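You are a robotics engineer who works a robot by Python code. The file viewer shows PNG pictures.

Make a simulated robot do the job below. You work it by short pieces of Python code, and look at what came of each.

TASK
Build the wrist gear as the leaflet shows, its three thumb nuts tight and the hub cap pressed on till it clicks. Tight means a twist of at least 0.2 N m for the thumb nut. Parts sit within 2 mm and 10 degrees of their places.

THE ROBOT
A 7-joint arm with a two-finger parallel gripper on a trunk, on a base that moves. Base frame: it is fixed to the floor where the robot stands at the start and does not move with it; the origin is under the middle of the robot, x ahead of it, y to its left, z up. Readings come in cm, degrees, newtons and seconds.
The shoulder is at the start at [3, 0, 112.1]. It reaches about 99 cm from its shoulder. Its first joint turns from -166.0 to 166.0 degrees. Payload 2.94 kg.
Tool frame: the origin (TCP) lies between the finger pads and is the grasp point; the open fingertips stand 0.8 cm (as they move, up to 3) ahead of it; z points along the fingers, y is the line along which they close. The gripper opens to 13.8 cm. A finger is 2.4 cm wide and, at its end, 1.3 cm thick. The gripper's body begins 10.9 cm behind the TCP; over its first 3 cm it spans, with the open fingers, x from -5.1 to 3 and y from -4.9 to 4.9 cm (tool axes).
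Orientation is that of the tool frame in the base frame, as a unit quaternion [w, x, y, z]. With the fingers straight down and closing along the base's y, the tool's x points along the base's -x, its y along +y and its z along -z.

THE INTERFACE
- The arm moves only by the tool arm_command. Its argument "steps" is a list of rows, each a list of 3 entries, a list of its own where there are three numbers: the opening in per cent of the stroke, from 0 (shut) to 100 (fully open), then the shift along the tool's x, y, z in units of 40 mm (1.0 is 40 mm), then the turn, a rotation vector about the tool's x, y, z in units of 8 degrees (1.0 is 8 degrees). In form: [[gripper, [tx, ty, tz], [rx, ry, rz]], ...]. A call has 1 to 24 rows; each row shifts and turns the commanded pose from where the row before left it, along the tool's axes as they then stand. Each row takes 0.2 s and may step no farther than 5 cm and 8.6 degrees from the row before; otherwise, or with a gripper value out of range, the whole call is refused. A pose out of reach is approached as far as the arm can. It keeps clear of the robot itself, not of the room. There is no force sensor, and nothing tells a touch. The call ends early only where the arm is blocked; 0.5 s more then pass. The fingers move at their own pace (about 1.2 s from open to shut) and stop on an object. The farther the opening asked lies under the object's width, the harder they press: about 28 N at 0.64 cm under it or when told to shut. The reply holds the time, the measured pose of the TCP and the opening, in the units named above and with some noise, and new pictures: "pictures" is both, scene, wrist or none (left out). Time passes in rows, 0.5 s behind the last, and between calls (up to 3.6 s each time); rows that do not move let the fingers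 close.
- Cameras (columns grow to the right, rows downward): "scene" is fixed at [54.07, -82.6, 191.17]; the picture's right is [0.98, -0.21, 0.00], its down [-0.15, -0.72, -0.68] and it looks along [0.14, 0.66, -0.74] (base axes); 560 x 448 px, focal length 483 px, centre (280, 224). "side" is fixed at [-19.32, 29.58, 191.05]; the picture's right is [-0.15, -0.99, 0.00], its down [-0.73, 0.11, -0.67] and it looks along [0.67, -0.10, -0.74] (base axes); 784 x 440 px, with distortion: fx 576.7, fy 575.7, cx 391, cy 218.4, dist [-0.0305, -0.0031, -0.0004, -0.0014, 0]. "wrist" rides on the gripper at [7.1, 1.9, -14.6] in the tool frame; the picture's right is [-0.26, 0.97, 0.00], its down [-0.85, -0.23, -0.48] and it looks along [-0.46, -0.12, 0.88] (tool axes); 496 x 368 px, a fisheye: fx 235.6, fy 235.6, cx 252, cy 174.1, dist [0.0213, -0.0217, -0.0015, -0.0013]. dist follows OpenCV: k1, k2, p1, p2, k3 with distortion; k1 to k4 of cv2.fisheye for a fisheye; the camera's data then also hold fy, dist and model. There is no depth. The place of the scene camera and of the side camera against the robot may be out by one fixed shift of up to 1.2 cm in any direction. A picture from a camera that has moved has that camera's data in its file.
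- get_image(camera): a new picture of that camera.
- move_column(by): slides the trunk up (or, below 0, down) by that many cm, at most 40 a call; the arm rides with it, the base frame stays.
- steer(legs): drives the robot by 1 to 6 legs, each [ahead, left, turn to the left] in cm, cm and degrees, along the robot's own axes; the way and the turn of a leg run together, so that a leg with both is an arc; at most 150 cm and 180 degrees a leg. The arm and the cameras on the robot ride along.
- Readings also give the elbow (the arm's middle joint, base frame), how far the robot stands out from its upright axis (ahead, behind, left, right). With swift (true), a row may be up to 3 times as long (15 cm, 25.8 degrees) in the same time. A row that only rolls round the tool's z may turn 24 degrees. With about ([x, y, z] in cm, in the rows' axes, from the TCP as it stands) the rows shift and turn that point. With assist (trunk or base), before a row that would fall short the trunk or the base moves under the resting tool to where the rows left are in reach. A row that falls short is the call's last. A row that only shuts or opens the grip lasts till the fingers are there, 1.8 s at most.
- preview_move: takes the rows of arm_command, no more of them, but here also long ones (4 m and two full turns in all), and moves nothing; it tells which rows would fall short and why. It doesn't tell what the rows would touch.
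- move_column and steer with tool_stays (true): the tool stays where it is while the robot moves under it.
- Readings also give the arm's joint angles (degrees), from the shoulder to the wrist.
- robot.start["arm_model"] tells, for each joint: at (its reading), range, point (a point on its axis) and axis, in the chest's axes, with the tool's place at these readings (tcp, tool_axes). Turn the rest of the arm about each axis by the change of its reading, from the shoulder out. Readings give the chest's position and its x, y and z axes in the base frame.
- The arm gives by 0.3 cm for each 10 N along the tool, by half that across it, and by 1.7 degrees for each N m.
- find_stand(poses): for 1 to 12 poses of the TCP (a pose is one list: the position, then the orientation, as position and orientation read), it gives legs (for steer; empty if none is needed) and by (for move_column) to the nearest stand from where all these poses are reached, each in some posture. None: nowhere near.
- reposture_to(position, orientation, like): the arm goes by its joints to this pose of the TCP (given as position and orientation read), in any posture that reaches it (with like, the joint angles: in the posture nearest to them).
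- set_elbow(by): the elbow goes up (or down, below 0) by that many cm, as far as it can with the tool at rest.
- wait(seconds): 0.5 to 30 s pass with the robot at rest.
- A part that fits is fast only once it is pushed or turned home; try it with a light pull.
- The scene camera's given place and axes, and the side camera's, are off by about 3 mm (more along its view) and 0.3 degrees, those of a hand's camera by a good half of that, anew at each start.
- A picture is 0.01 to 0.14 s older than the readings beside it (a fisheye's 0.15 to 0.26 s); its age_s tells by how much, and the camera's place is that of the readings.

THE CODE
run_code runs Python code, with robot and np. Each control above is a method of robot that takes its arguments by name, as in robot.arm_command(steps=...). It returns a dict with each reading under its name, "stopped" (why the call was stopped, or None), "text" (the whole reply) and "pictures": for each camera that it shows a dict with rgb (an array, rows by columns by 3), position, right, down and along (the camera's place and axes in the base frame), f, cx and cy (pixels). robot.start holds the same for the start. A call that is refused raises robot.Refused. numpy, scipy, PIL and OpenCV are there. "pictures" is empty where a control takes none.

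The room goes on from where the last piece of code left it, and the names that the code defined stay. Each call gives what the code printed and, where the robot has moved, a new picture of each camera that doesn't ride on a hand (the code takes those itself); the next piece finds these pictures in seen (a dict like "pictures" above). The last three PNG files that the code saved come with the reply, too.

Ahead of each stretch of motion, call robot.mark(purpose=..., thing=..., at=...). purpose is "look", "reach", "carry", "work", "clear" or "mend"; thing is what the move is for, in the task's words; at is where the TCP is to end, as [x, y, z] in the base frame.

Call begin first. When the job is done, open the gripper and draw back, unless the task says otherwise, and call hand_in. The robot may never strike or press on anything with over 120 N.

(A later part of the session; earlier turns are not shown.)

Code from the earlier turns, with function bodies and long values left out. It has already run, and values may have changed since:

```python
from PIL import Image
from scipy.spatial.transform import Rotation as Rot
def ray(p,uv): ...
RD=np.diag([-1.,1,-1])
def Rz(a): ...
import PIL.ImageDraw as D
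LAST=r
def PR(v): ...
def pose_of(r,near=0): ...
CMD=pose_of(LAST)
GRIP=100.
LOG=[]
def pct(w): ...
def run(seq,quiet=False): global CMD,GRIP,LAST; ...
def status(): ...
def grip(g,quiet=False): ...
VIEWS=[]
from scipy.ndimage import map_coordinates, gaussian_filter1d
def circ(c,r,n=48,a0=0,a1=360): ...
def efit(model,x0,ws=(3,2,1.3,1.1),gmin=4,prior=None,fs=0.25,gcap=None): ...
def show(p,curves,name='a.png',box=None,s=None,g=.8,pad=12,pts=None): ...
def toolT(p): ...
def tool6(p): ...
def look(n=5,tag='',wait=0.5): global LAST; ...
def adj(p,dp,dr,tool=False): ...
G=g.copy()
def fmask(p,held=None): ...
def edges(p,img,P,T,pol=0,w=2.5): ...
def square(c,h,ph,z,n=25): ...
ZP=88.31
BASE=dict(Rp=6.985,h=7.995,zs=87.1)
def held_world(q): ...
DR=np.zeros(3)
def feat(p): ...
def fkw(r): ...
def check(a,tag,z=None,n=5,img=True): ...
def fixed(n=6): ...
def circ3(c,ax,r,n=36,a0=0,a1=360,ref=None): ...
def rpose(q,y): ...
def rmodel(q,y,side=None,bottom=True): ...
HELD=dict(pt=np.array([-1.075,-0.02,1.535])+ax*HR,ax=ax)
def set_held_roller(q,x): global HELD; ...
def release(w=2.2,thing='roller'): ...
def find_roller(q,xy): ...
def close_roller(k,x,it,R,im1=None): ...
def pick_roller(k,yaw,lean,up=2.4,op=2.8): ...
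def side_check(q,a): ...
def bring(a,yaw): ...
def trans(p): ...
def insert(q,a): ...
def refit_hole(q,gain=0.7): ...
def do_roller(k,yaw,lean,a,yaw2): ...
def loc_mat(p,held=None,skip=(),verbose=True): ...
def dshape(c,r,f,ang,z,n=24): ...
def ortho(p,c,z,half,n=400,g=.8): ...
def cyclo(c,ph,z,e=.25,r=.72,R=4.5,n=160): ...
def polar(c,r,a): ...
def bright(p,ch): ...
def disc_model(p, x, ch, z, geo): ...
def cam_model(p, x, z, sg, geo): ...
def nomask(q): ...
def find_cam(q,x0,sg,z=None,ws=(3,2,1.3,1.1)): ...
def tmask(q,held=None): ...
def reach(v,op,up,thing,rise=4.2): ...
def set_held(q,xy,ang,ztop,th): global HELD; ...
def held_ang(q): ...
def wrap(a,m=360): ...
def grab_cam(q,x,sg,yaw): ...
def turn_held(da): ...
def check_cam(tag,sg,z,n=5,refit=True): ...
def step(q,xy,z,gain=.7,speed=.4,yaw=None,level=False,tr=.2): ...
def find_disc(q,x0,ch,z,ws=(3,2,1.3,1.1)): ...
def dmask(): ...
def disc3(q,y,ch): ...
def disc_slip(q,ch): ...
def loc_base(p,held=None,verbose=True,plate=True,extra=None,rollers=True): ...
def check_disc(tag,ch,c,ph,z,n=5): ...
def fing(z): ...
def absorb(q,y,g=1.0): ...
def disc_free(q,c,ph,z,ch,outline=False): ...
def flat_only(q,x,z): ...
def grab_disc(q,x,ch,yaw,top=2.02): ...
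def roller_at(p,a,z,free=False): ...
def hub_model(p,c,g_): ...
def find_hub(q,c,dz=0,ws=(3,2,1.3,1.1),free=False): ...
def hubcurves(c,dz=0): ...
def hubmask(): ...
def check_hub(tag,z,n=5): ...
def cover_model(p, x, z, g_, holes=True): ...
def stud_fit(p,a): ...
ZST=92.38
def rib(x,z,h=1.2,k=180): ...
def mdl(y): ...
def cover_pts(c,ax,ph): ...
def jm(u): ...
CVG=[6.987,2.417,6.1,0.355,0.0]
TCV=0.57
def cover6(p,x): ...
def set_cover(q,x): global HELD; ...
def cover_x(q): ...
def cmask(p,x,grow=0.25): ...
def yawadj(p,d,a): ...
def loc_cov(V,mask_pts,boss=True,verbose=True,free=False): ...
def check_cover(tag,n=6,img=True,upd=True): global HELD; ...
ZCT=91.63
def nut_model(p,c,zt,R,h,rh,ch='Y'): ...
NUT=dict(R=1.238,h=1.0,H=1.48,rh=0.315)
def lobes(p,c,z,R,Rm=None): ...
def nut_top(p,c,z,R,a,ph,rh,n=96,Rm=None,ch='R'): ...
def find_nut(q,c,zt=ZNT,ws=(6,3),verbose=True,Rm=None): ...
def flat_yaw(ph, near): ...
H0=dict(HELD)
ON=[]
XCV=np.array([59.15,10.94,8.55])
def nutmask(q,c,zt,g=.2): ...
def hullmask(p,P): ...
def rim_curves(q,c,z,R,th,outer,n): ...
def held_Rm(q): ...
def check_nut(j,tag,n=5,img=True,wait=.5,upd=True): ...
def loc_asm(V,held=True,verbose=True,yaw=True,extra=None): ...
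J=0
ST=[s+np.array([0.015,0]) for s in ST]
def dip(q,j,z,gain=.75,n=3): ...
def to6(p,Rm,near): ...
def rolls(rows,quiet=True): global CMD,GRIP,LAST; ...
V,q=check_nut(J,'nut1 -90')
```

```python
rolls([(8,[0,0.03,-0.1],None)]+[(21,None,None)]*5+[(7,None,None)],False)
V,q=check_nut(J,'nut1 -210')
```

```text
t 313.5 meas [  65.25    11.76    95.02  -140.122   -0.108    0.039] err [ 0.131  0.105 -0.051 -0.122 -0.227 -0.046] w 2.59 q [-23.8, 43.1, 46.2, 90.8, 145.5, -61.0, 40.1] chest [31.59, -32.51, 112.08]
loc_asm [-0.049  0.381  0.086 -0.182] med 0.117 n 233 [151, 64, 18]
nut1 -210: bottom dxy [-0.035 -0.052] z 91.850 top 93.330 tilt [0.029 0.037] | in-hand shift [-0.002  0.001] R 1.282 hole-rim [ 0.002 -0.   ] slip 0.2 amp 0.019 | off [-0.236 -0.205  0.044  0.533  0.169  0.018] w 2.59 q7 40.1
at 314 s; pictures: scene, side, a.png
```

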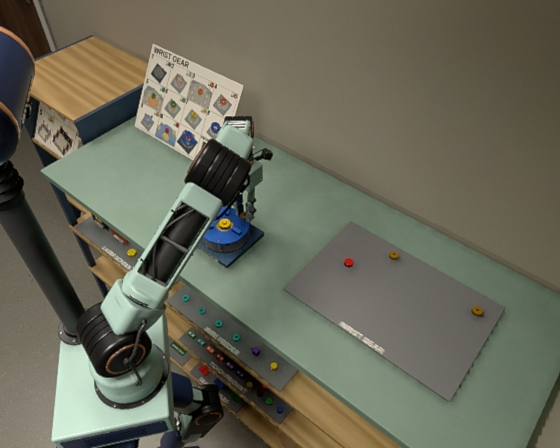

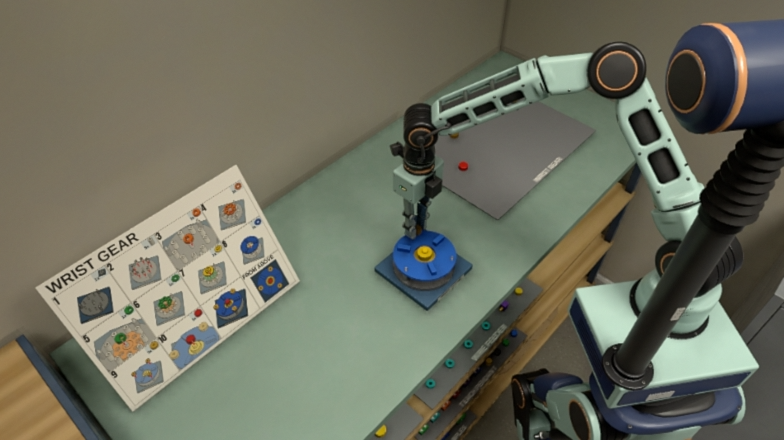

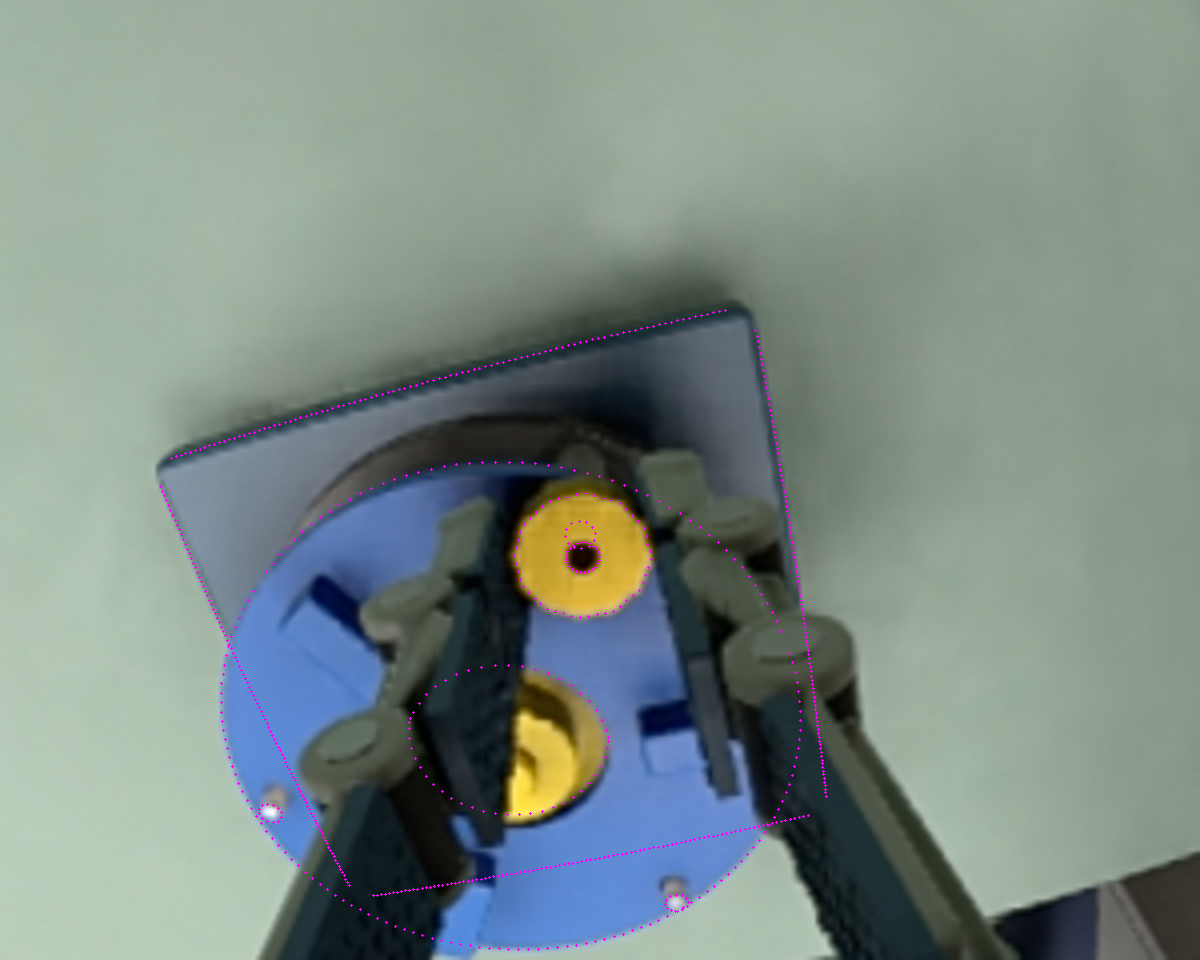

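```python
print(BASE)
def loc_asm(V,held=True,verbose=True,extra=None,a0=0.,pa=.1):
    feat(V); q0=yawadj(V,np.array([0,0.15,0]),a0); m=fmask(V,None)
    if held:
        c,ax=held_world(q0); m=m|hullmask(q0,nutmask(q0,c-ax*HELD['th'],(c-ax*HELD['th'])[2]))
    for j in ON: m=m|hullmask(q0,nutmask(q0,ST[j],93.3,.3))
    if extra is not None: m=m|hullmask(q0,extra)
    P=circ([*G[:2],ZCT],7.25,60)[0]; Pl=circ([*G[:2],ZP],BASE['Rp']+.15,60)[0]
    W2=dict(V); W2['mask']=m|hullmask(q0,np.vstack([P,Pl,Pl-[0,0,1.5]]))
    W3=dict(V); m3=m.copy()
    for k in (60,180,300): m3|=hullmask(q0,rib(XCV,ZCT,1.25,k))
    m3|=hullmask(q0,np.vstack([circ([*G[:2],z_],1.6,24)[0] for z_ in (91,92.3)]))
    W3['mask']=m3; cam=np.array(q0['position']); rim_curves.cam=cam
    RO=rim_curves(q0,XCV,ZCT,CVG[0],TCV,True,160); RI=rim_curves(q0,XCV,ZCT,CVG[1],TCV,False,50)
    SP,STn=square(G,BASE['h'],G[2],BASE['zs'],100); N=np.c_[STn[:,1],-STn[:,0],0*STn[:,0]]; N*=np.sign(((SP-[*G[:2],0])*N).sum(1))[:,None]
    vis=((cam-SP)*N).sum(1); hid=vis<0.3; wall=vis>3
    def model(d):
        q2=yawadj(W2,d,d[3]); q3=yawadj(W3,d,d[3])
        o=[(q2,V['GB'],SP[hid],STn[hid],-1),(q3,V['BR'],*RO,1),(q3,V['BR'],*RI,-1)]
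        if wall.any(): o.append((q2,V['L'],SP[wall],STn[wall],1))
        return o
    d,e,n=efit(model,np.array([0,0.15,0,a0]),ws=(6,3,1.5,1.1),prior=lambda d:np.r_[(d[:3]-[0,.15,0])/.3*.05,(d[3]-a0)/.3*pa])
    loc_asm.cv=[m_[2] for m_ in model(d)]; loc_asm.d=d; loc_asm.e=e
    if verbose: print('loc_asm',d,'med %.3f n %d'%(e,n),[int((w>0).sum()) for w in efit.W])
    q=yawadj(V,d,d[3]); q['mask']=fmask(V,None); return q
for p in VIEWS[-5:]:
    qq=loc_asm(p); print(p['tag'],held_world(qq)[0]-[*ST[0],0],'cmd-true',p['cmd']-tool6(qq),'yaw read-cmd %.2f'%(pose_of(p['r'],p['cmd'][3])[3]-p['cmd'][3]))
show(qq,loc_asm.cv,'a.png',box=(110,20,410,260),s=4)
```

```text
{'Rp': 6.985, 'h': 7.995, 'zs': 87.1}
loc_asm [ 0.247 -0.129  0.053  0.021] med 0.099 n 290 [117, 123, 50]
nut1 hover [ 0.345  0.104 92.937] cmd-true [-0.021 -0.109 -0.006  0.048 -0.142 -0.091] yaw read-cmd -0.04
loc_asm [ 0.028 -0.105  0.035  0.002] med 0.104 n 294 [122, 122, 50]
nut1 92.65 [ 0.102 -0.011 92.68 ] cmd-true [-0.048 -0.085 -0.005  0.043 -0.417 -0.096] yaw read-cmd -0.04
loc_asm [ 0.18  -0.075  0.08   0.122] med 0.101 n 289 [119, 120, 50]
nut1 92.0 [-0.033 -0.075 92.23 ] cmd-true [ 0.013 -0.015 -0.236  0.058 -0.373 -0.049] yaw read-cmd -0.04
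loc_asm [-0.116  0.018  0.106  0.045] med 0.102 n 284 [120, 117, 47]
nut1 -90 [-0.031  0.017 92.121] cmd-true [ 0.086 -0.332 -0.128 -0.239  0.136  0.105] yaw read-cmd 0.30
loc_asm [0.172 0.502 0.113 0.108] med 0.231 n 214 [49, 46, 19, 100]
nut1 -210 [ 0.182  0.1   91.877] cmd-true [-0.453 -0.357  0.016  0.242  0.169  0.018] yaw read-cmd -0.38
at 314 s; pictures: a.png
```

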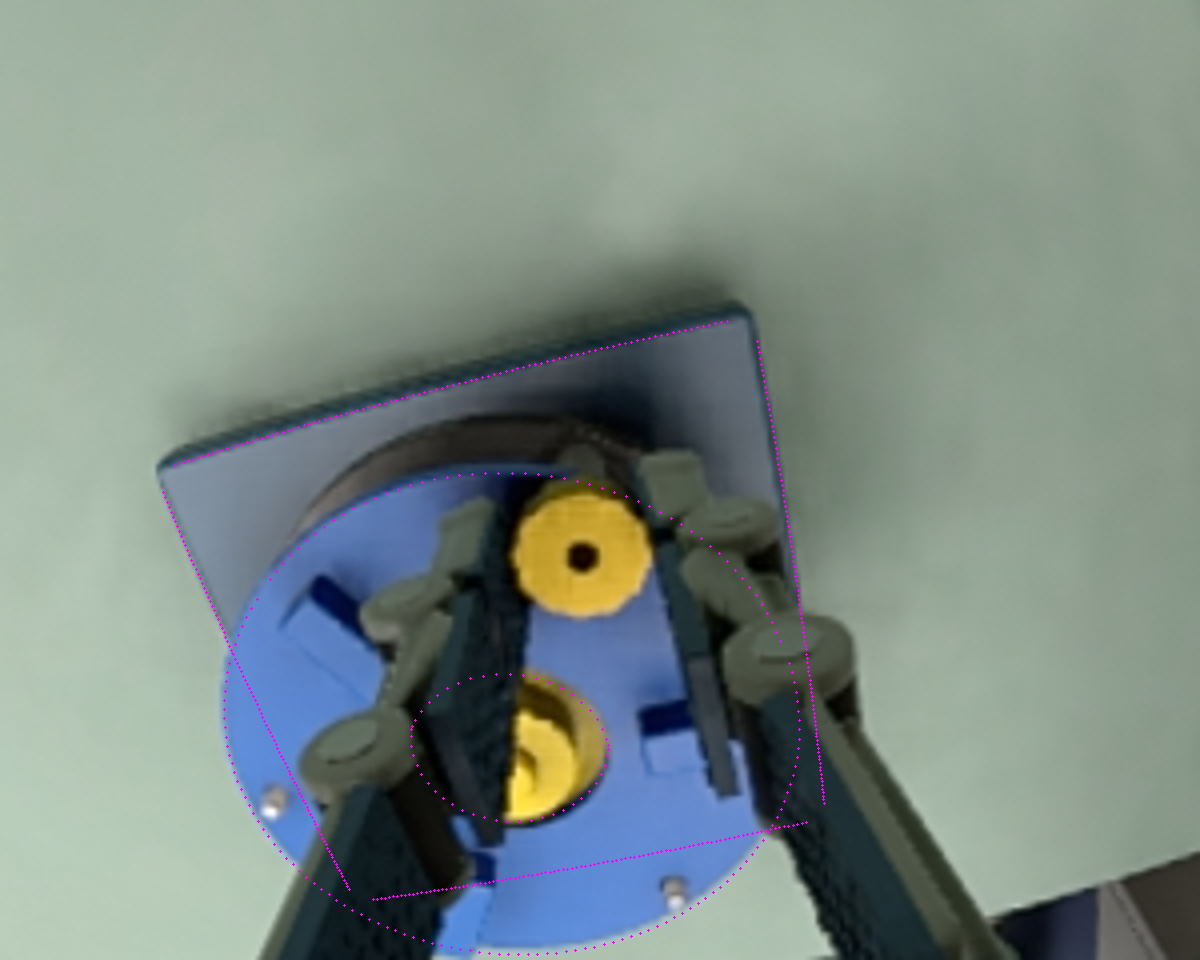

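```python
def loc_asm(V,held=True,verbose=True,extra=None,a0=0.,pa=.05):
    feat(V); q0=yawadj(V,np.array([0,0.15,0]),a0); m=fmask(V,None)
    if held:
        c,ax=held_world(q0); m=m|hullmask(q0,nutmask(q0,c-ax*HELD['th'],(c-ax*HELD['th'])[2]))
    for j in ON: m=m|hullmask(q0,nutmask(q0,ST[j],93.3,.3))
    if extra is not None: m=m|hullmask(q0,extra)
    P=circ([*G[:2],ZCT],7.25,60)[0]; Pl=circ([*G[:2],ZP],BASE['Rp']+.15,60)[0]
    W2=dict(V); W2['mask']=m|hullmask(q0,np.vstack([P,Pl,Pl-[0,0,1.2]]))
    W3=dict(V); m3=m.copy()
    for k in (60,180,300): m3|=hullmask(q0,rib(XCV,ZCT,1.25,k))
    m3|=hullmask(q0,np.vstack([circ([*G[:2],z_],1.6,24)[0] for z_ in (91,92.3)]))
    W3['mask']=m3; cam=np.array(q0['position']); rim_curves.cam=cam
    RO=rim_curves(q0,XCV,ZCT,CVG[0],TCV,True,160); RI=rim_curves(q0,XCV,ZCT,CVG[1],TCV,False,50)
    SP,STn=square(G,BASE['h'],G[2],BASE['zs'],100); N=np.c_[STn[:,1],-STn[:,0],0*STn[:,0]]; N*=np.sign(((SP-[*G[:2],0])*N).sum(1))[:,None]
    hid=((cam-SP)*N).sum(1)<0.5
    def model(d):
        q2=yawadj(W2,d,d[3]); q3=yawadj(W3,d,d[3])
        return [(q2,V['GB'],SP[hid],STn[hid],-1),(q3,V['BR'],*RO,1),(q3,V['BR'],*RI,-1)]
    d,e,n=efit(model,np.array([0,0.15,0,a0]),ws=(6,3,1.5,1.1),prior=lambda d:np.r_[(d[:3]-[0,.15,0])/.3*.1,(d[3]-a0)/.3*pa])
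    loc_asm.cv=[m_[2] for m_ in model(d)]; loc_asm.d=d; loc_asm.e=e
    if verbose: print('loc_asm',d,'med %.3f n %d'%(e,n),[int((w>0).sum()) for w in efit.W])
    q=yawadj(V,d,d[3]); q['mask']=fmask(V,None); return q
qq=loc_asm(VIEWS[-1]); print(held_world(qq)[0]-[*ST[0],0],CMD-tool6(qq))
def slip_of(q): return (find_nut.lb[0]-held_ang(q)+15)%30-15
TURN=210
for k in range(6):
    if LAST['joint angles'][6]>148: break
    rolls([(10,[0,0,-0.02],None),(10,None,None)] if False else [(6,[0,0,-0.025],None),(14,None,None)]); TURN+=20
    V,q=check_nut(J,'nut1 -%d'%TURN,n=4,wait=0.5)
    if abs(slip_of(q))>3.5 or abs(loc_asm.d[3])>0.9 or (CMD-tool6(q))[3]<-0.7: print('stop'); break
```

```text
loc_asm [-0.006  0.403  0.105 -0.143] med 0.135 n 134 [52, 63, 19]
[ 0.008 -0.026 91.87 ] [-0.279 -0.23   0.024  0.493  0.169  0.018]
loc_asm [-0.004  0.411  0.112 -0.151] med 0.110 n 102 [67, 20, 15]
nut1 -230: bottom dxy [0.013 0.006] z 91.894 top 93.374 tilt [ 0.295 -0.013] | in-hand shift [-0.001 -0.002] R 1.283 hole-rim [ 0.    -0.001] slip 0.3 amp 0.018 | off [-0.29  -0.201 -0.026  0.562  0.361 -0.067] w 2.59 q7 58.7
loc_asm [ 0.159  0.232  0.109 -0.227] med 0.093 n 89 [16, 56, 17]
nut1 -250: bottom dxy [ 0.037 -0.01 ] z 91.923 top 93.403 tilt [0.414 0.165] | in-hand shift [ 0.    -0.002] R 1.279 hole-rim [ 0.001 -0.003] slip 1.2 amp 0.020 | off [-0.304 -0.107 -0.08   0.726  0.453  0.234] w 2.59 q7 78.1
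loc_asm [ 0.199  0.339  0.084 -0.102] med 0.127 n 155 [64, 84, 7]
nut1 -270: bottom dxy [-0.007  0.005] z 91.864 top 93.344 tilt [ 0.224 -0.072] | in-hand shift [ 0.003 -0.004] R 1.281 hole-rim [-0.002 -0.003] slip 1.3 amp 0.020 | off [-0.246 -0.073 -0.046  0.389  0.225  0.079] w 2.59 q7 99.1
loc_asm [ 0.195  0.17   0.133 -0.235] med 0.123 n 163 [63, 95, 5]
nut1 -290: bottom dxy [ 0.003 -0.006] z 91.882 top 93.362 tilt [0.293 0.112] | in-hand shift [ 0.002 -0.003] R 1.281 hole-rim [-0.002 -0.001] slip 0.9 amp 0.022 | off [-0.206 -0.001 -0.089  0.461  0.091  0.33 ] w 2.59 q7 118.3
loc_asm [ 0.262  0.155  0.197 -0.06 ] med 0.118 n 198 [65, 108, 25]
nut1 -310: bottom dxy [0.012 0.006] z 91.861 top 93.341 tilt [ 0.323 -0.115] | in-hand shift [-0.001 -0.008] R 1.276 hole-rim [-0.005 -0.003] slip 0.6 amp 0.016 | off [-0.153  0.006 -0.093  0.38   0.159  0.249] w 2.59 q7 138.2
loc_asm [ 0.183  0.047  0.155 -0.041] med 0.110 n 310 [158, 116, 36]
nut1 -330: bottom dxy [0.003 0.031] z 91.850 top 93.330 tilt [ 0.233 -0.125] | in-hand shift [ 0.    -0.007] R 1.280 hole-rim [-0.004 -0.001] slip 1.0 amp 0.020 | off [-0.082 -0.011 -0.107  0.56   0.033  0.193] w 2.59 q7 155.8
at 323 s; pictures: scene, side, a.png
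```

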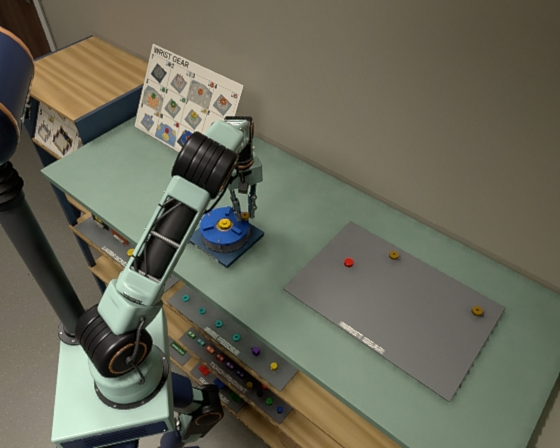

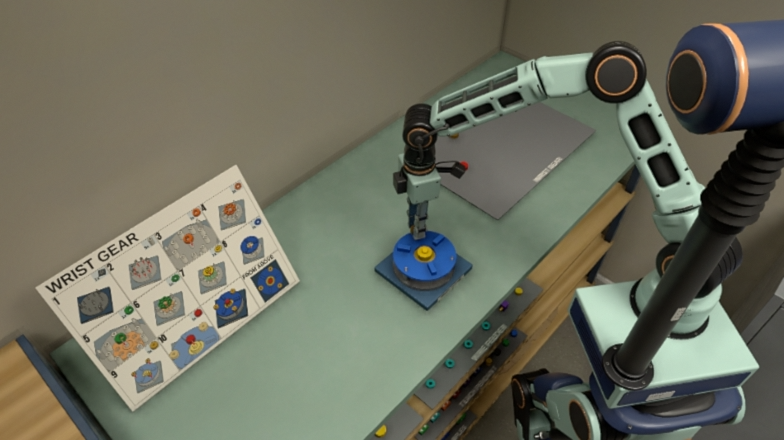

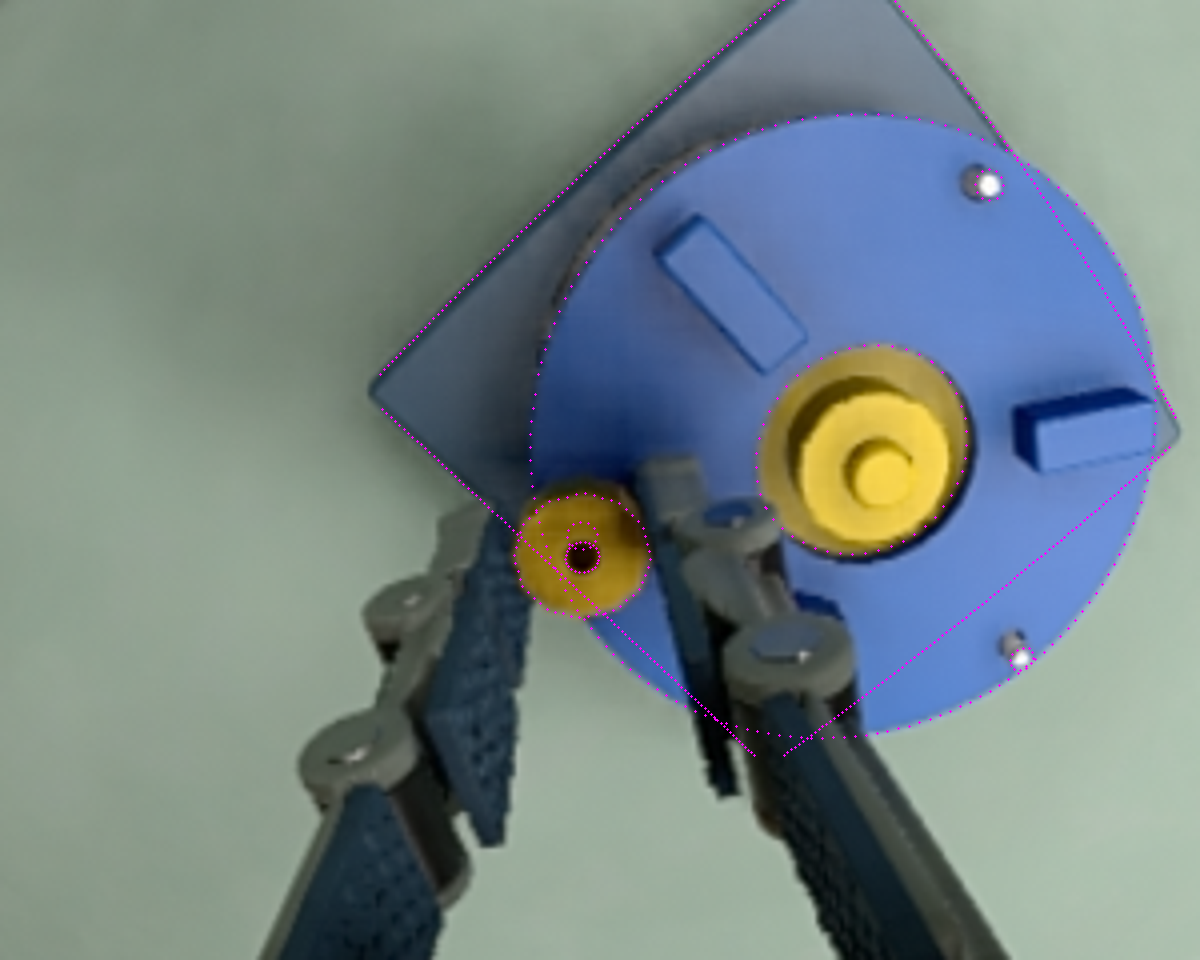

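```python
for p in VIEWS[-22:]:
    print('%-18s cmd %.2f read %.2f fk %.2f cam-raw %.2f'%(p['tag'],p['cmd'][2],p['r']['position'][2],fkw(p['r'])[2],tool6(adj(p,np.zeros(3),DR))[2]),p['r']['time_s'])
F=fixed(6)
print(type(F), F.keys() if isinstance(F,dict) else len(F))
for k,nm in (('S','scene'),('C','side')):
    pass
```

```text
cover low          cmd 89.81 read 89.78 fk 89.68 cam-raw 89.74 277.7
cover gripped      cmd 89.81 read 89.77 fk 89.68 cam-raw 89.74 278.9
cover lifted       cmd 93.81 read 93.95 fk 93.88 cam-raw 94.08 280.6
cover hover base   cmd 96.85 read 97.00 fk 96.84 cam-raw 97.03 285.3
cover 92.7         cmd 96.12 read 96.20 fk 95.93 cam-raw 96.11 286.7
cover 92.0         cmd 95.62 read 95.69 fk 95.46 cam-raw 95.49 288.3
cover 91.0         cmd 94.62 read 94.86 fk 94.58 cam-raw 94.70 290.0
cover released     cmd 94.47 read 94.61 fk 94.60 cam-raw 94.45 291.8
n2 hover           cmd 91.10 read 91.05 fk 91.18 cam-raw 91.19 297.1
n2 low             cmd 89.13 read 89.23 fk 89.16 cam-raw 89.20 300.8
n2 gripped         cmd 89.13 read 89.23 fk 89.19 cam-raw 89.20 302.1
nut1 hover         cmd 96.11 read 96.10 fk 96.09 cam-raw 96.06 306.7
nut1 92.65         cmd 95.85 read 95.77 fk 95.87 cam-raw 95.82 307.8
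nut1 92.0          cmd 95.17 read 95.48 fk 95.40 cam-raw 95.33 309.4
nut1 -90           cmd 95.17 read 95.22 fk 95.34 cam-raw 95.19 311.7
nut1 -210          cmd 95.07 read 95.02 fk 94.99 cam-raw 94.94 314.1
nut1 -230          cmd 95.05 read 95.01 fk 94.99 cam-raw 94.96 315.5
nut1 -250          cmd 95.02 read 94.95 fk 95.03 cam-raw 94.99 316.7
nut1 -270          cmd 95.00 read 94.94 fk 94.88 cam-raw 94.96 318.1
nut1 -290          cmd 94.97 read 94.94 fk 94.97 cam-raw 94.93 319.7
nut1 -310          cmd 94.95 read 94.93 fk 94.92 cam-raw 94.84 320.9
nut1 -330          cmd 94.92 read 94.94 fk 94.90 cam-raw 94.87 322.7
<class 'dict'> dict_keys(['S', 'C'])
at 323 s; pictures: none, as the robot has not moved
```

```python
def free_nut(j,tag,n=5,zt=None,img=True):
    V=look(n,tag); ON.append(j)
    try: q=loc_asm(V,held=False)
    finally: ON.pop()
    # nut on the stud's axis: fit its height and phase
    f=lambda w,ch='R': nut_top(q,ST[j]+w[3:5],w[0],w[1],0,0,w[2],ch=ch)
    pr=lambda w:np.r_[(w[1]-NUT['R'])*3,(w[2]-NUT['rh'])*3,w[3:5]*300]
    w_=np.array([zt or 93.3,NUT['R'],NUT['rh'],0,0])
    w_,e,n=efit(lambda w:f(w,'Y'),w_,ws=(4,2.5),prior=pr); w_,e,n=efit(f,w_,ws=(1.8,1.3),prior=pr,fs=.5)
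    u,cv=find_nut(q,ST[j],w_[0],ws=(),verbose=False); lb=find_nut.lb; tp,R=toolT(q)
    print('%s: top %.3f R %.3f dxy %s phase %.1f amp %.3f | in tool %s flat-off %.1f | off %s q7 %.1f'%(tag,w_[0],u[2],u[:2]-ST[j],lb[0],lb[1],R.T@(np.r_[ST[j],w_[0]]-tp),flat_yaw(lb[0],tool6(q)[3])-tool6(q)[3],CMD-tool6(q),LAST['joint angles'][6]))
    if img: show(q,cv+loc_asm.cv,'a.png',box=(110,20,410,260),s=4)
    return V,q,w_[0],lb[0]
ph0=find_nut.lb[0]; print('phase before',ph0)
robot.mark(purpose='work',thing='thumb nut',at=[*map(float,CMD[:3])])
grip(pct(3.5),True)
rolls([(-10,[0,0,0.08],None)]+[(-23,None,None)]*13+[(-15,None,None),(-6,None,None)],False)
V,q,zt,ph=free_nut(J,'nut1 regrip')
```

```text
phase before 23.36999927187576
t 327.0 meas [65.09  11.71  95.16  69.89  -0.122  0.225] err [-0.029  0.055  0.159 -0.11   0.023  0.239] w 3.52 q [-9.3, 72.7, 88.0, 90.7, 107.5, -87.9, -150.2] chest [31.55, -32.47, 112.02]
loc_asm [0.115 0.001 0.11  0.072] med 0.088 n 281 [110, 121, 50]
nut1 regrip: top 93.422 R 1.287 dxy [0.001 0.001] phase 23.8 amp 0.033 | in tool [-0.111 -0.193  1.796] flat-off -1.0 | off [ 0.116 -0.132 -0.217  0.243 -0.076 -0.119] q7 -150.0
at 327 s; pictures: scene, side, a.png
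```

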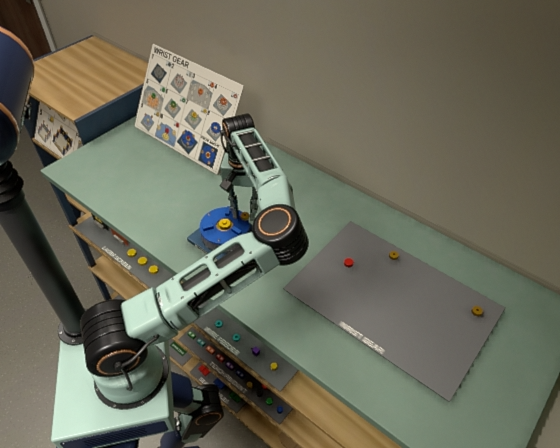

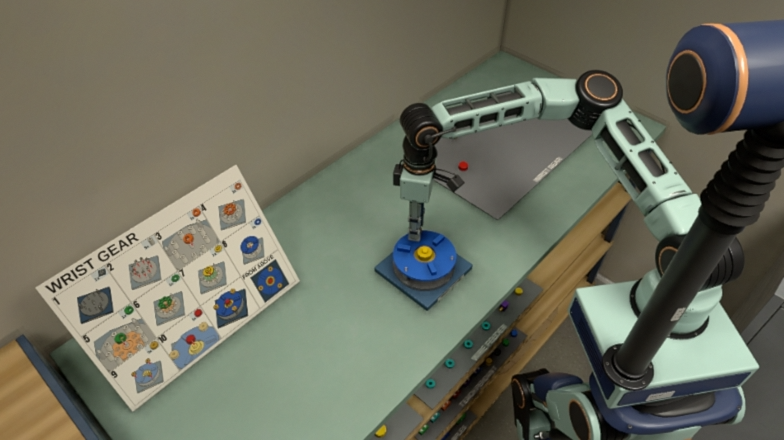

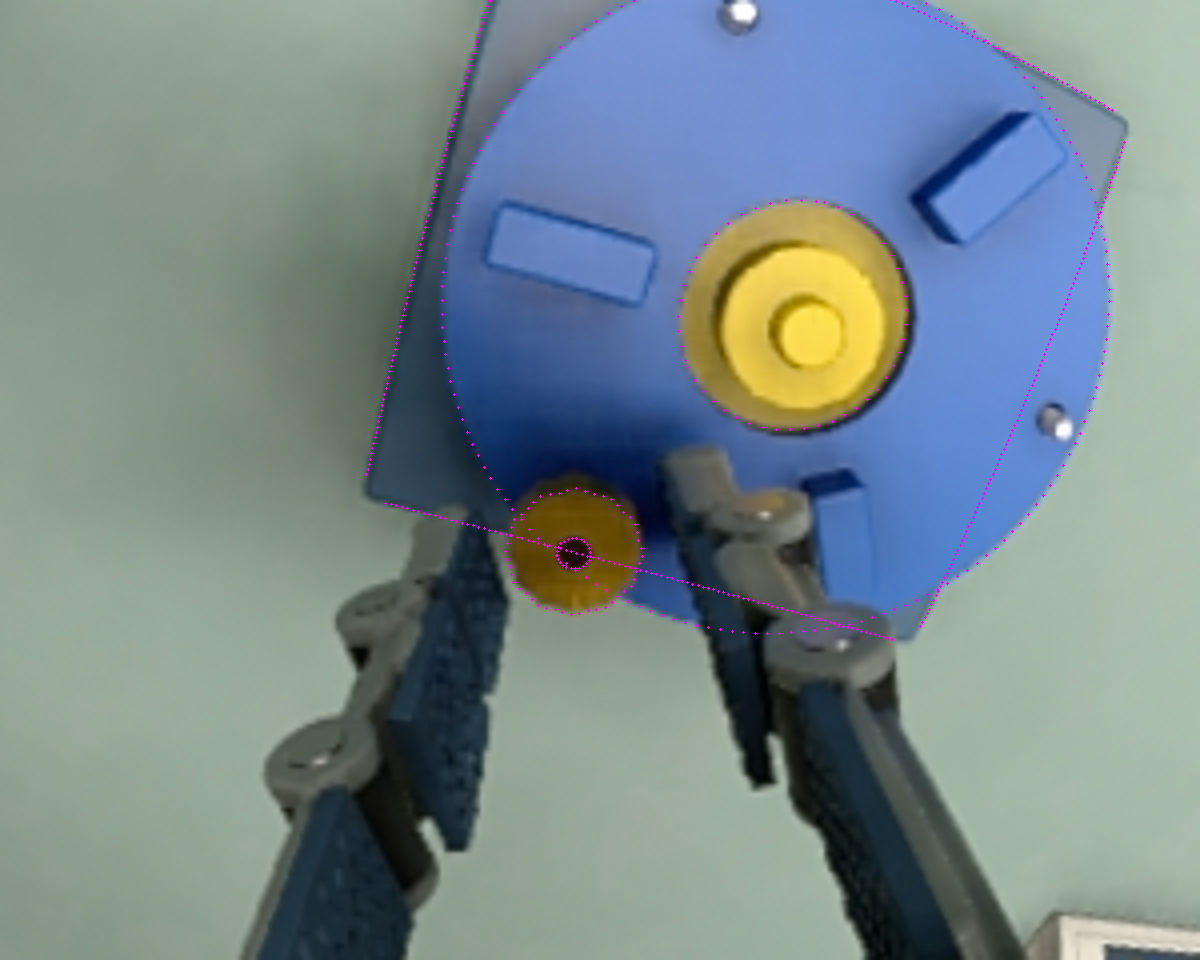

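```python
print('elbow',[ (k,v) for k,v in LAST.items() if 'elbow' in k])
def retake(j,q,zt,ph,shift,tag):
    global HELD,H0
    rolls([(0,shift,None)] ); grip(pct(1.6),True)
    V=look(5,tag); ON.append(j)
    try: q=loc_asm(V,held=False,verbose=False)
    finally: ON.pop()
    u,cv=find_nut(q,ST[j],zt,ws=(3,),verbose=False); lb=find_nut.lb
    set_held(q,u,lb[0],zt,NUT['H']); H0=dict(HELD); print('phase',lb[0],'amp',lb[1],'dxy',u[:2]-ST[j],'off',CMD-tool6(q),'w',LAST['gripper_width'])
    return V,q
def bites(j,name,size,nmax,feed=0.1):
    global TURN
    for k in range(nmax):
        room=166-LAST['joint angles'][6]
        if room<12: print('wrist at its end'); return 'end'
        a=min(size,room); n=int(np.ceil((a-7)/22))
        rolls([(7,[0,0,-feed*a/360],None)]+[((a-7)/n,None,None)]*n); TURN+=a
        V,q=check_nut(j,'%s -%d'%(name,TURN),n=4,wait=0.5); bites.q=q; bites.V=V
        if abs(slip_of(q))>3.5 or abs(loc_asm.d[3])>0.9 or abs(LAST['gripper_width']-2.59)>0.03: print('stop'); return 'stop'
    return 'more'
V,q=retake(J,q,93.36,ph,[0.12,-0.03,-0.1],'nut1 retaken')
print(bites(J,'nut1',40,9))
```

```text
elbow [('elbow', [67.91, -23.4, 122.87])]
held {'pt': array([-0.108, -0.044,  3.214]), 'ax': array([-0.001, -0.006,  1.   ]), 'dir': array([-0.711, -0.703, -0.005]), 'th': 1.48}
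phase 25.499670624272895 amp 0.023926236118543956 dxy [0.014 0.019] off [ 0.066 -0.127 -0.194 -0.19  -0.077 -0.333] w 2.6
loc_asm [ 0.106 -0.084  0.054  0.014] med 0.083 n 227 [79, 98, 50]
nut1 -370: bottom dxy [0.026 0.003] z 91.863 top 93.343 tilt [0.143 0.116] | in-hand shift [ 0.095 -0.003] R 1.174 hole-rim [0.072 0.047] slip 0.2 amp 0.033 | off [ 0.106 -0.165 -0.188  0.183 -0.216 -0.452] w 2.60 q7 -111.1
loc_asm [-0.107 -0.046  0.026  0.05 ] med 0.100 n 250 [90, 110, 50]
nut1 -410: bottom dxy [0.023 0.014] z 91.862 top 93.342 tilt [ 0.065 -0.214] | in-hand shift [0.004 0.001] R 1.272 hole-rim [-0.002  0.003] slip -4.6 amp 0.010 | off [ 0.099 -0.267 -0.198  0.271 -0.045 -0.265] w 2.60 q7 -72.4
stop
stop
at 332 s; pictures: scene, side, a.png
```

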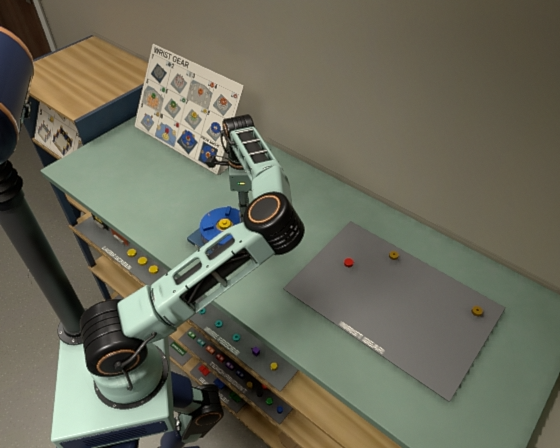

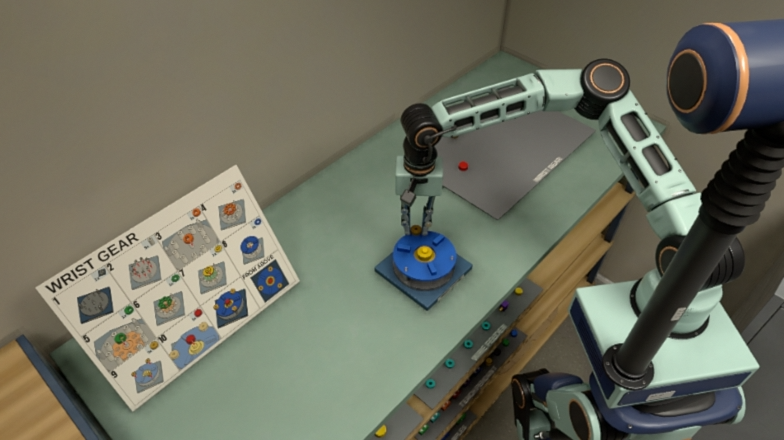

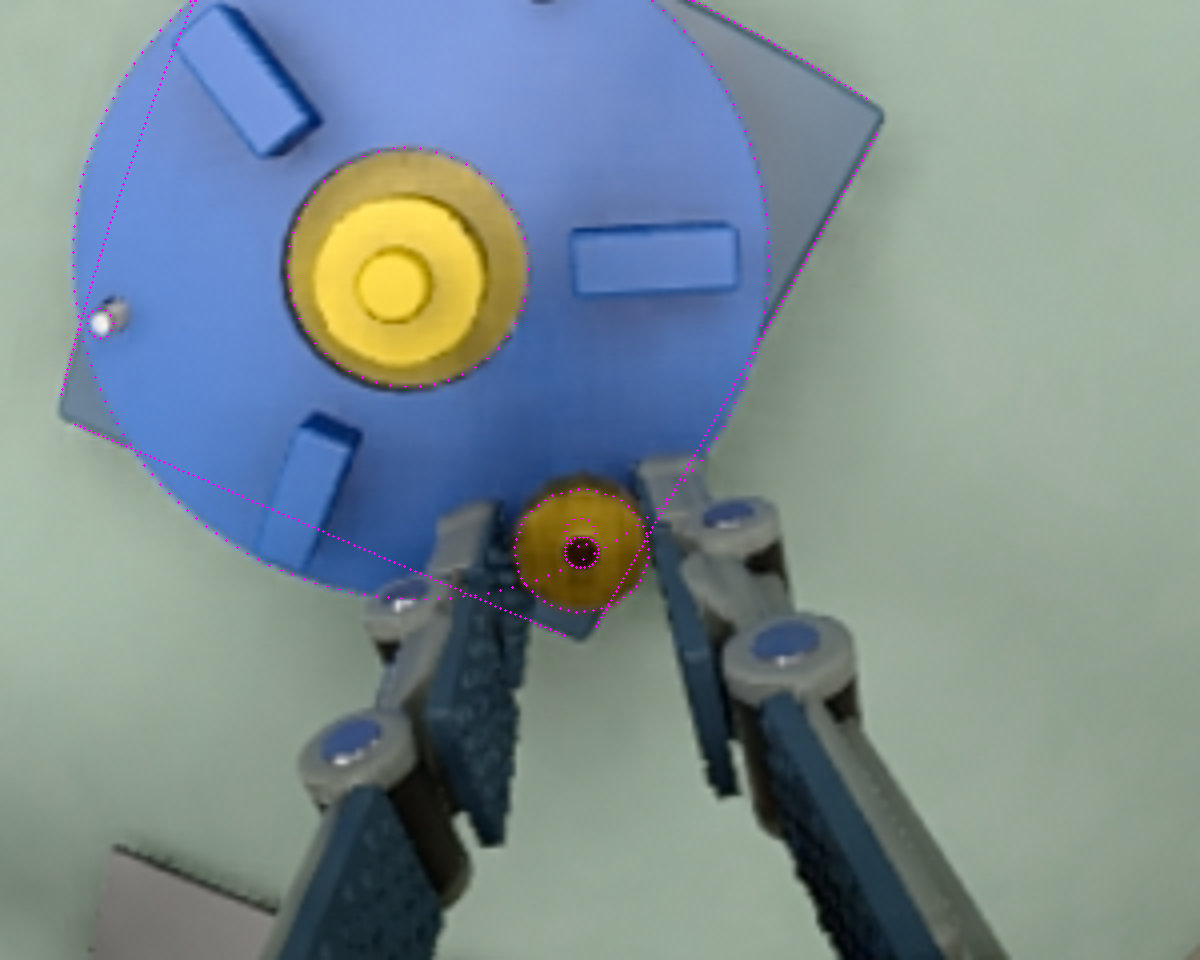

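```python
def nutcrops(ps,name='a.png',box=(232,132,280,180),s=6):
    ims=[]
    for p in ps:
        a=p['rgb'][box[1]:box[3],box[0]:box[2]].astype(float); a=a/np.percentile(a[...,0],85)*215
        im=Image.fromarray(np.clip(a,0,255).astype(np.uint8)).resize((48*s,48*s),Image.BICUBIC); D.Draw(im).text((2,2),p['tag'],fill=(255,255,255)); ims.append(im)
    c=min(4,len(ims)); W=Image.new('RGB',(48*s*c,48*s*int(np.ceil(len(ims)/c))))
    for i,im in enumerate(ims): W.paste(im,(48*s*(i%c),48*s*(i//c)))
    W.save(name)
V2=look(16,'nut1 -410 b',wait=0)
nutcrops([VIEWS[i] for i in (-15,-12,-11,-6,-4,-3,-2,-1)])
```

```text
at 332 s; pictures: a.png
```

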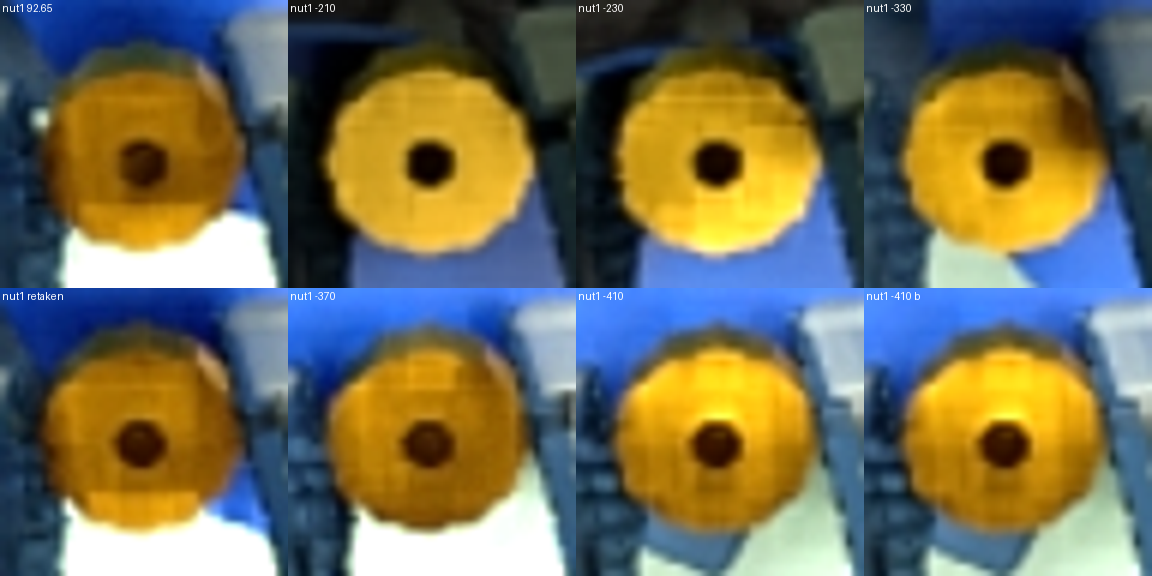

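```python
def lobes2(p,c,z,R,Rm=None):
    """phase of the 12 corners from the edge positions in several channels"""
    o=nut_top(p,c,z,R,0,0,.3,n=180,Rm=Rm)[0]; Rm=np.eye(3) if Rm is None else Rm; c3=np.array([c[0],c[1],z]); o_=np.array(p['position'])
    Z=0; Wt=0
    for img,pol in ((p['rgbf'],0),(p['R'],1),(p['L'],0)):
        e=edges(p,img,o[2],o[3],pol,1.5); pts=[]
        for uv in e[0]:
            d=np.ravel(ray(p,uv)); s=((c3-o_)@Rm[:,2])/(d@Rm[:,2]); pts.append(Rm.T@(o_+s*d-c3))
        pts=np.array(pts); th=np.arctan2(pts[:,1],pts[:,0]); r=np.hypot(pts[:,0],pts[:,1]); w=np.clip((e[2]-4)/20,0,1)*(np.abs(r-R)<0.09)
        base=gaussian_filter1d(r*w,7,mode='wrap')/(gaussian_filter1d(w,7,mode='wrap')+1e-6); dr=np.clip(r-base,-.04,.04)
        Z+=(w*dr*np.exp(12j*th)).sum(); Wt+=w.sum()
    Z=2*Z/Wt; return np.degrees(np.angle(Z))/12%30,abs(Z),R,int(Wt),None
lobes=lobes2
for i in (-18,-17,-16,-15,-14,-13,-12,-11,-10,-9,-8,-7,-6,-4,-3,-2,-1):
    p=VIEWS[i]; feat(p); p['mask']=np.zeros(p['R'].shape,bool); qq=adj(p,np.zeros(3),DR); tp,R=toolT(qq)
    top=tp+R@np.array([-0.19,-0.044,1.697] if i<-5 else [-0.108,-0.044,1.734])
    lb=lobes2(qq,top[:2],top[2],1.275); print(p['tag'],'rel phase %.1f amp %.3f n %d'%((lb[0]-tool6(qq)[3])%30,lb[1],lb[3]))
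```

```text
n2 low rel phase 12.3 amp 0.011 n 268
n2 gripped rel phase 14.1 amp 0.022 n 471
nut1 hover rel phase 14.5 amp 0.011 n 266
nut1 92.65 rel phase 14.9 amp 0.015 n 283
nut1 92.0 rel phase 15.4 amp 0.009 n 303
nut1 -90 rel phase 14.1 amp 0.017 n 396
nut1 -210 rel phase 13.4 amp 0.021 n 540
nut1 -230 rel phase 13.7 amp 0.019 n 526
nut1 -250 rel phase 14.3 amp 0.022 n 539
nut1 -270 rel phase 14.2 amp 0.022 n 540
nut1 -290 rel phase 14.3 amp 0.023 n 539
nut1 -310 rel phase 14.9 amp 0.017 n 513
nut1 -330 rel phase 14.1 amp 0.019 n 430
nut1 retaken rel phase 13.9 amp 0.022 n 277
nut1 -370 rel phase 15.1 amp 0.021 n 333
nut1 -410 rel phase 13.8 amp 0.017 n 398
nut1 -410 b rel phase 14.0 amp 0.017 n 400
at 332 s; pictures: none, as the robot has not moved
```

```python
def lobes(p,c,z,R,Rm=None):
    p=dict(p); p['mask']=np.zeros(p['R'].shape,bool); return lobes2(p,c,z,1.275,Rm)
def set_rel(rel):
    HELD['dir']=RD.T@np.array([np.cos(np.radians(rel)),np.sin(np.radians(rel)),0])
set_rel(14.3)
def check_nut(j,tag,n=5,img=True,wait=.5,upd=True):
    V=look(n,tag,wait); q=loc_asm(V,verbose=False); c,ax=held_world(q); top=c-ax*HELD['th']
    u,cv=find_nut(q,top,top[2],ws=(3,),Rm=held_Rm(q),verbose=False); h=find_nut.h
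    find_nut.lb=lb=lobes(q,h[:2],top[2],1.275,held_Rm(q))
    tp,R=toolT(q); dlt=R.T@(np.r_[h[:2],top[2]]-top); slip=(lb[0]-held_ang(q)+15)%30-15
    print('%s: dxy %s z %.3f tilt %s | hole shift %s slip %.1f amp %.3f | off %s base-yaw %.2f fit %.2f w %.2f q7 %.1f'%(tag,c[:2]-ST[j],c[2],np.round(np.degrees(ax[:2]),1),dlt[:2],slip,lb[1],np.round((CMD-tool6(q))[:4],2),loc_asm.d[3],loc_asm.e,LAST['gripper_width'],LAST['joint angles'][6]))
    if img: show(q,cv+loc_asm.cv+[circ([*ST[k],ZST],.3,12)[0] for k in range(3) if k not in ON],'a.png',box=(110,20,410,260),s=4)
    check_nut.u=u; check_nut.d=dlt
    return V,q
print(bites(J,'nut1',40,9))
```

```text
nut1 -450: dxy [0.016 0.014] z 91.839 tilt [-0.1 -0.3] | hole shift [0.01  0.002] slip -0.8 amp 0.017 | off [ 0.04 -0.33 -0.19  0.18] base-yaw 0.03 fit 0.09 w 2.60 q7 -34.6
nut1 -490: dxy [0.05  0.018] z 91.852 tilt [-0.4  0. ] | hole shift [ 0.005 -0.001] slip -1.6 amp 0.020 | off [-0.08 -0.32 -0.21  0.26] base-yaw 0.34 fit 0.07 w 2.60 q7 3.2
nut1 -530: dxy [0.046 0.013] z 91.831 tilt [-0.5  0.1] | hole shift [0.005 0.004] slip -1.3 amp 0.024 | off [-0.14 -0.27 -0.2  -0.08] base-yaw 0.05 fit 0.08 w 2.60 q7 39.3
nut1 -570: dxy [0.003 0.011] z 91.797 tilt [-0.5  0.2] | hole shift [0.002 0.004] slip -1.4 amp 0.023 | off [-0.12 -0.19 -0.18  0.48] base-yaw -0.01 fit 0.07 w 2.60 q7 76.1
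nut1 -610: dxy [0.009 0.011] z 91.804 tilt [0.  0.4] | hole shift [0.005 0.004] slip -1.1 amp 0.023 | off [-0.06 -0.11 -0.19  0.01] base-yaw 0.04 fit 0.12 w 2.60 q7 111.5
nut1 -650: dxy [ 0.032 -0.004] z 91.785 tilt [0.1 0.2] | hole shift [0.006 0.005] slip -1.7 amp 0.021 | off [-0.02 -0.07 -0.19  0.26] base-yaw -0.16 fit 0.09 w 2.60 q7 146.6
nut1 -669: dxy [0.016 0.016] z 91.769 tilt [-0.  0.] | hole shift [0.006 0.008] slip -1.1 amp 0.024 | off [ 0.03 -0.11 -0.18  0.13] base-yaw 0.04 fit 0.08 w 2.60 q7 163.6
wrist at its end
end
at 343 s; pictures: scene, side, a.png
```

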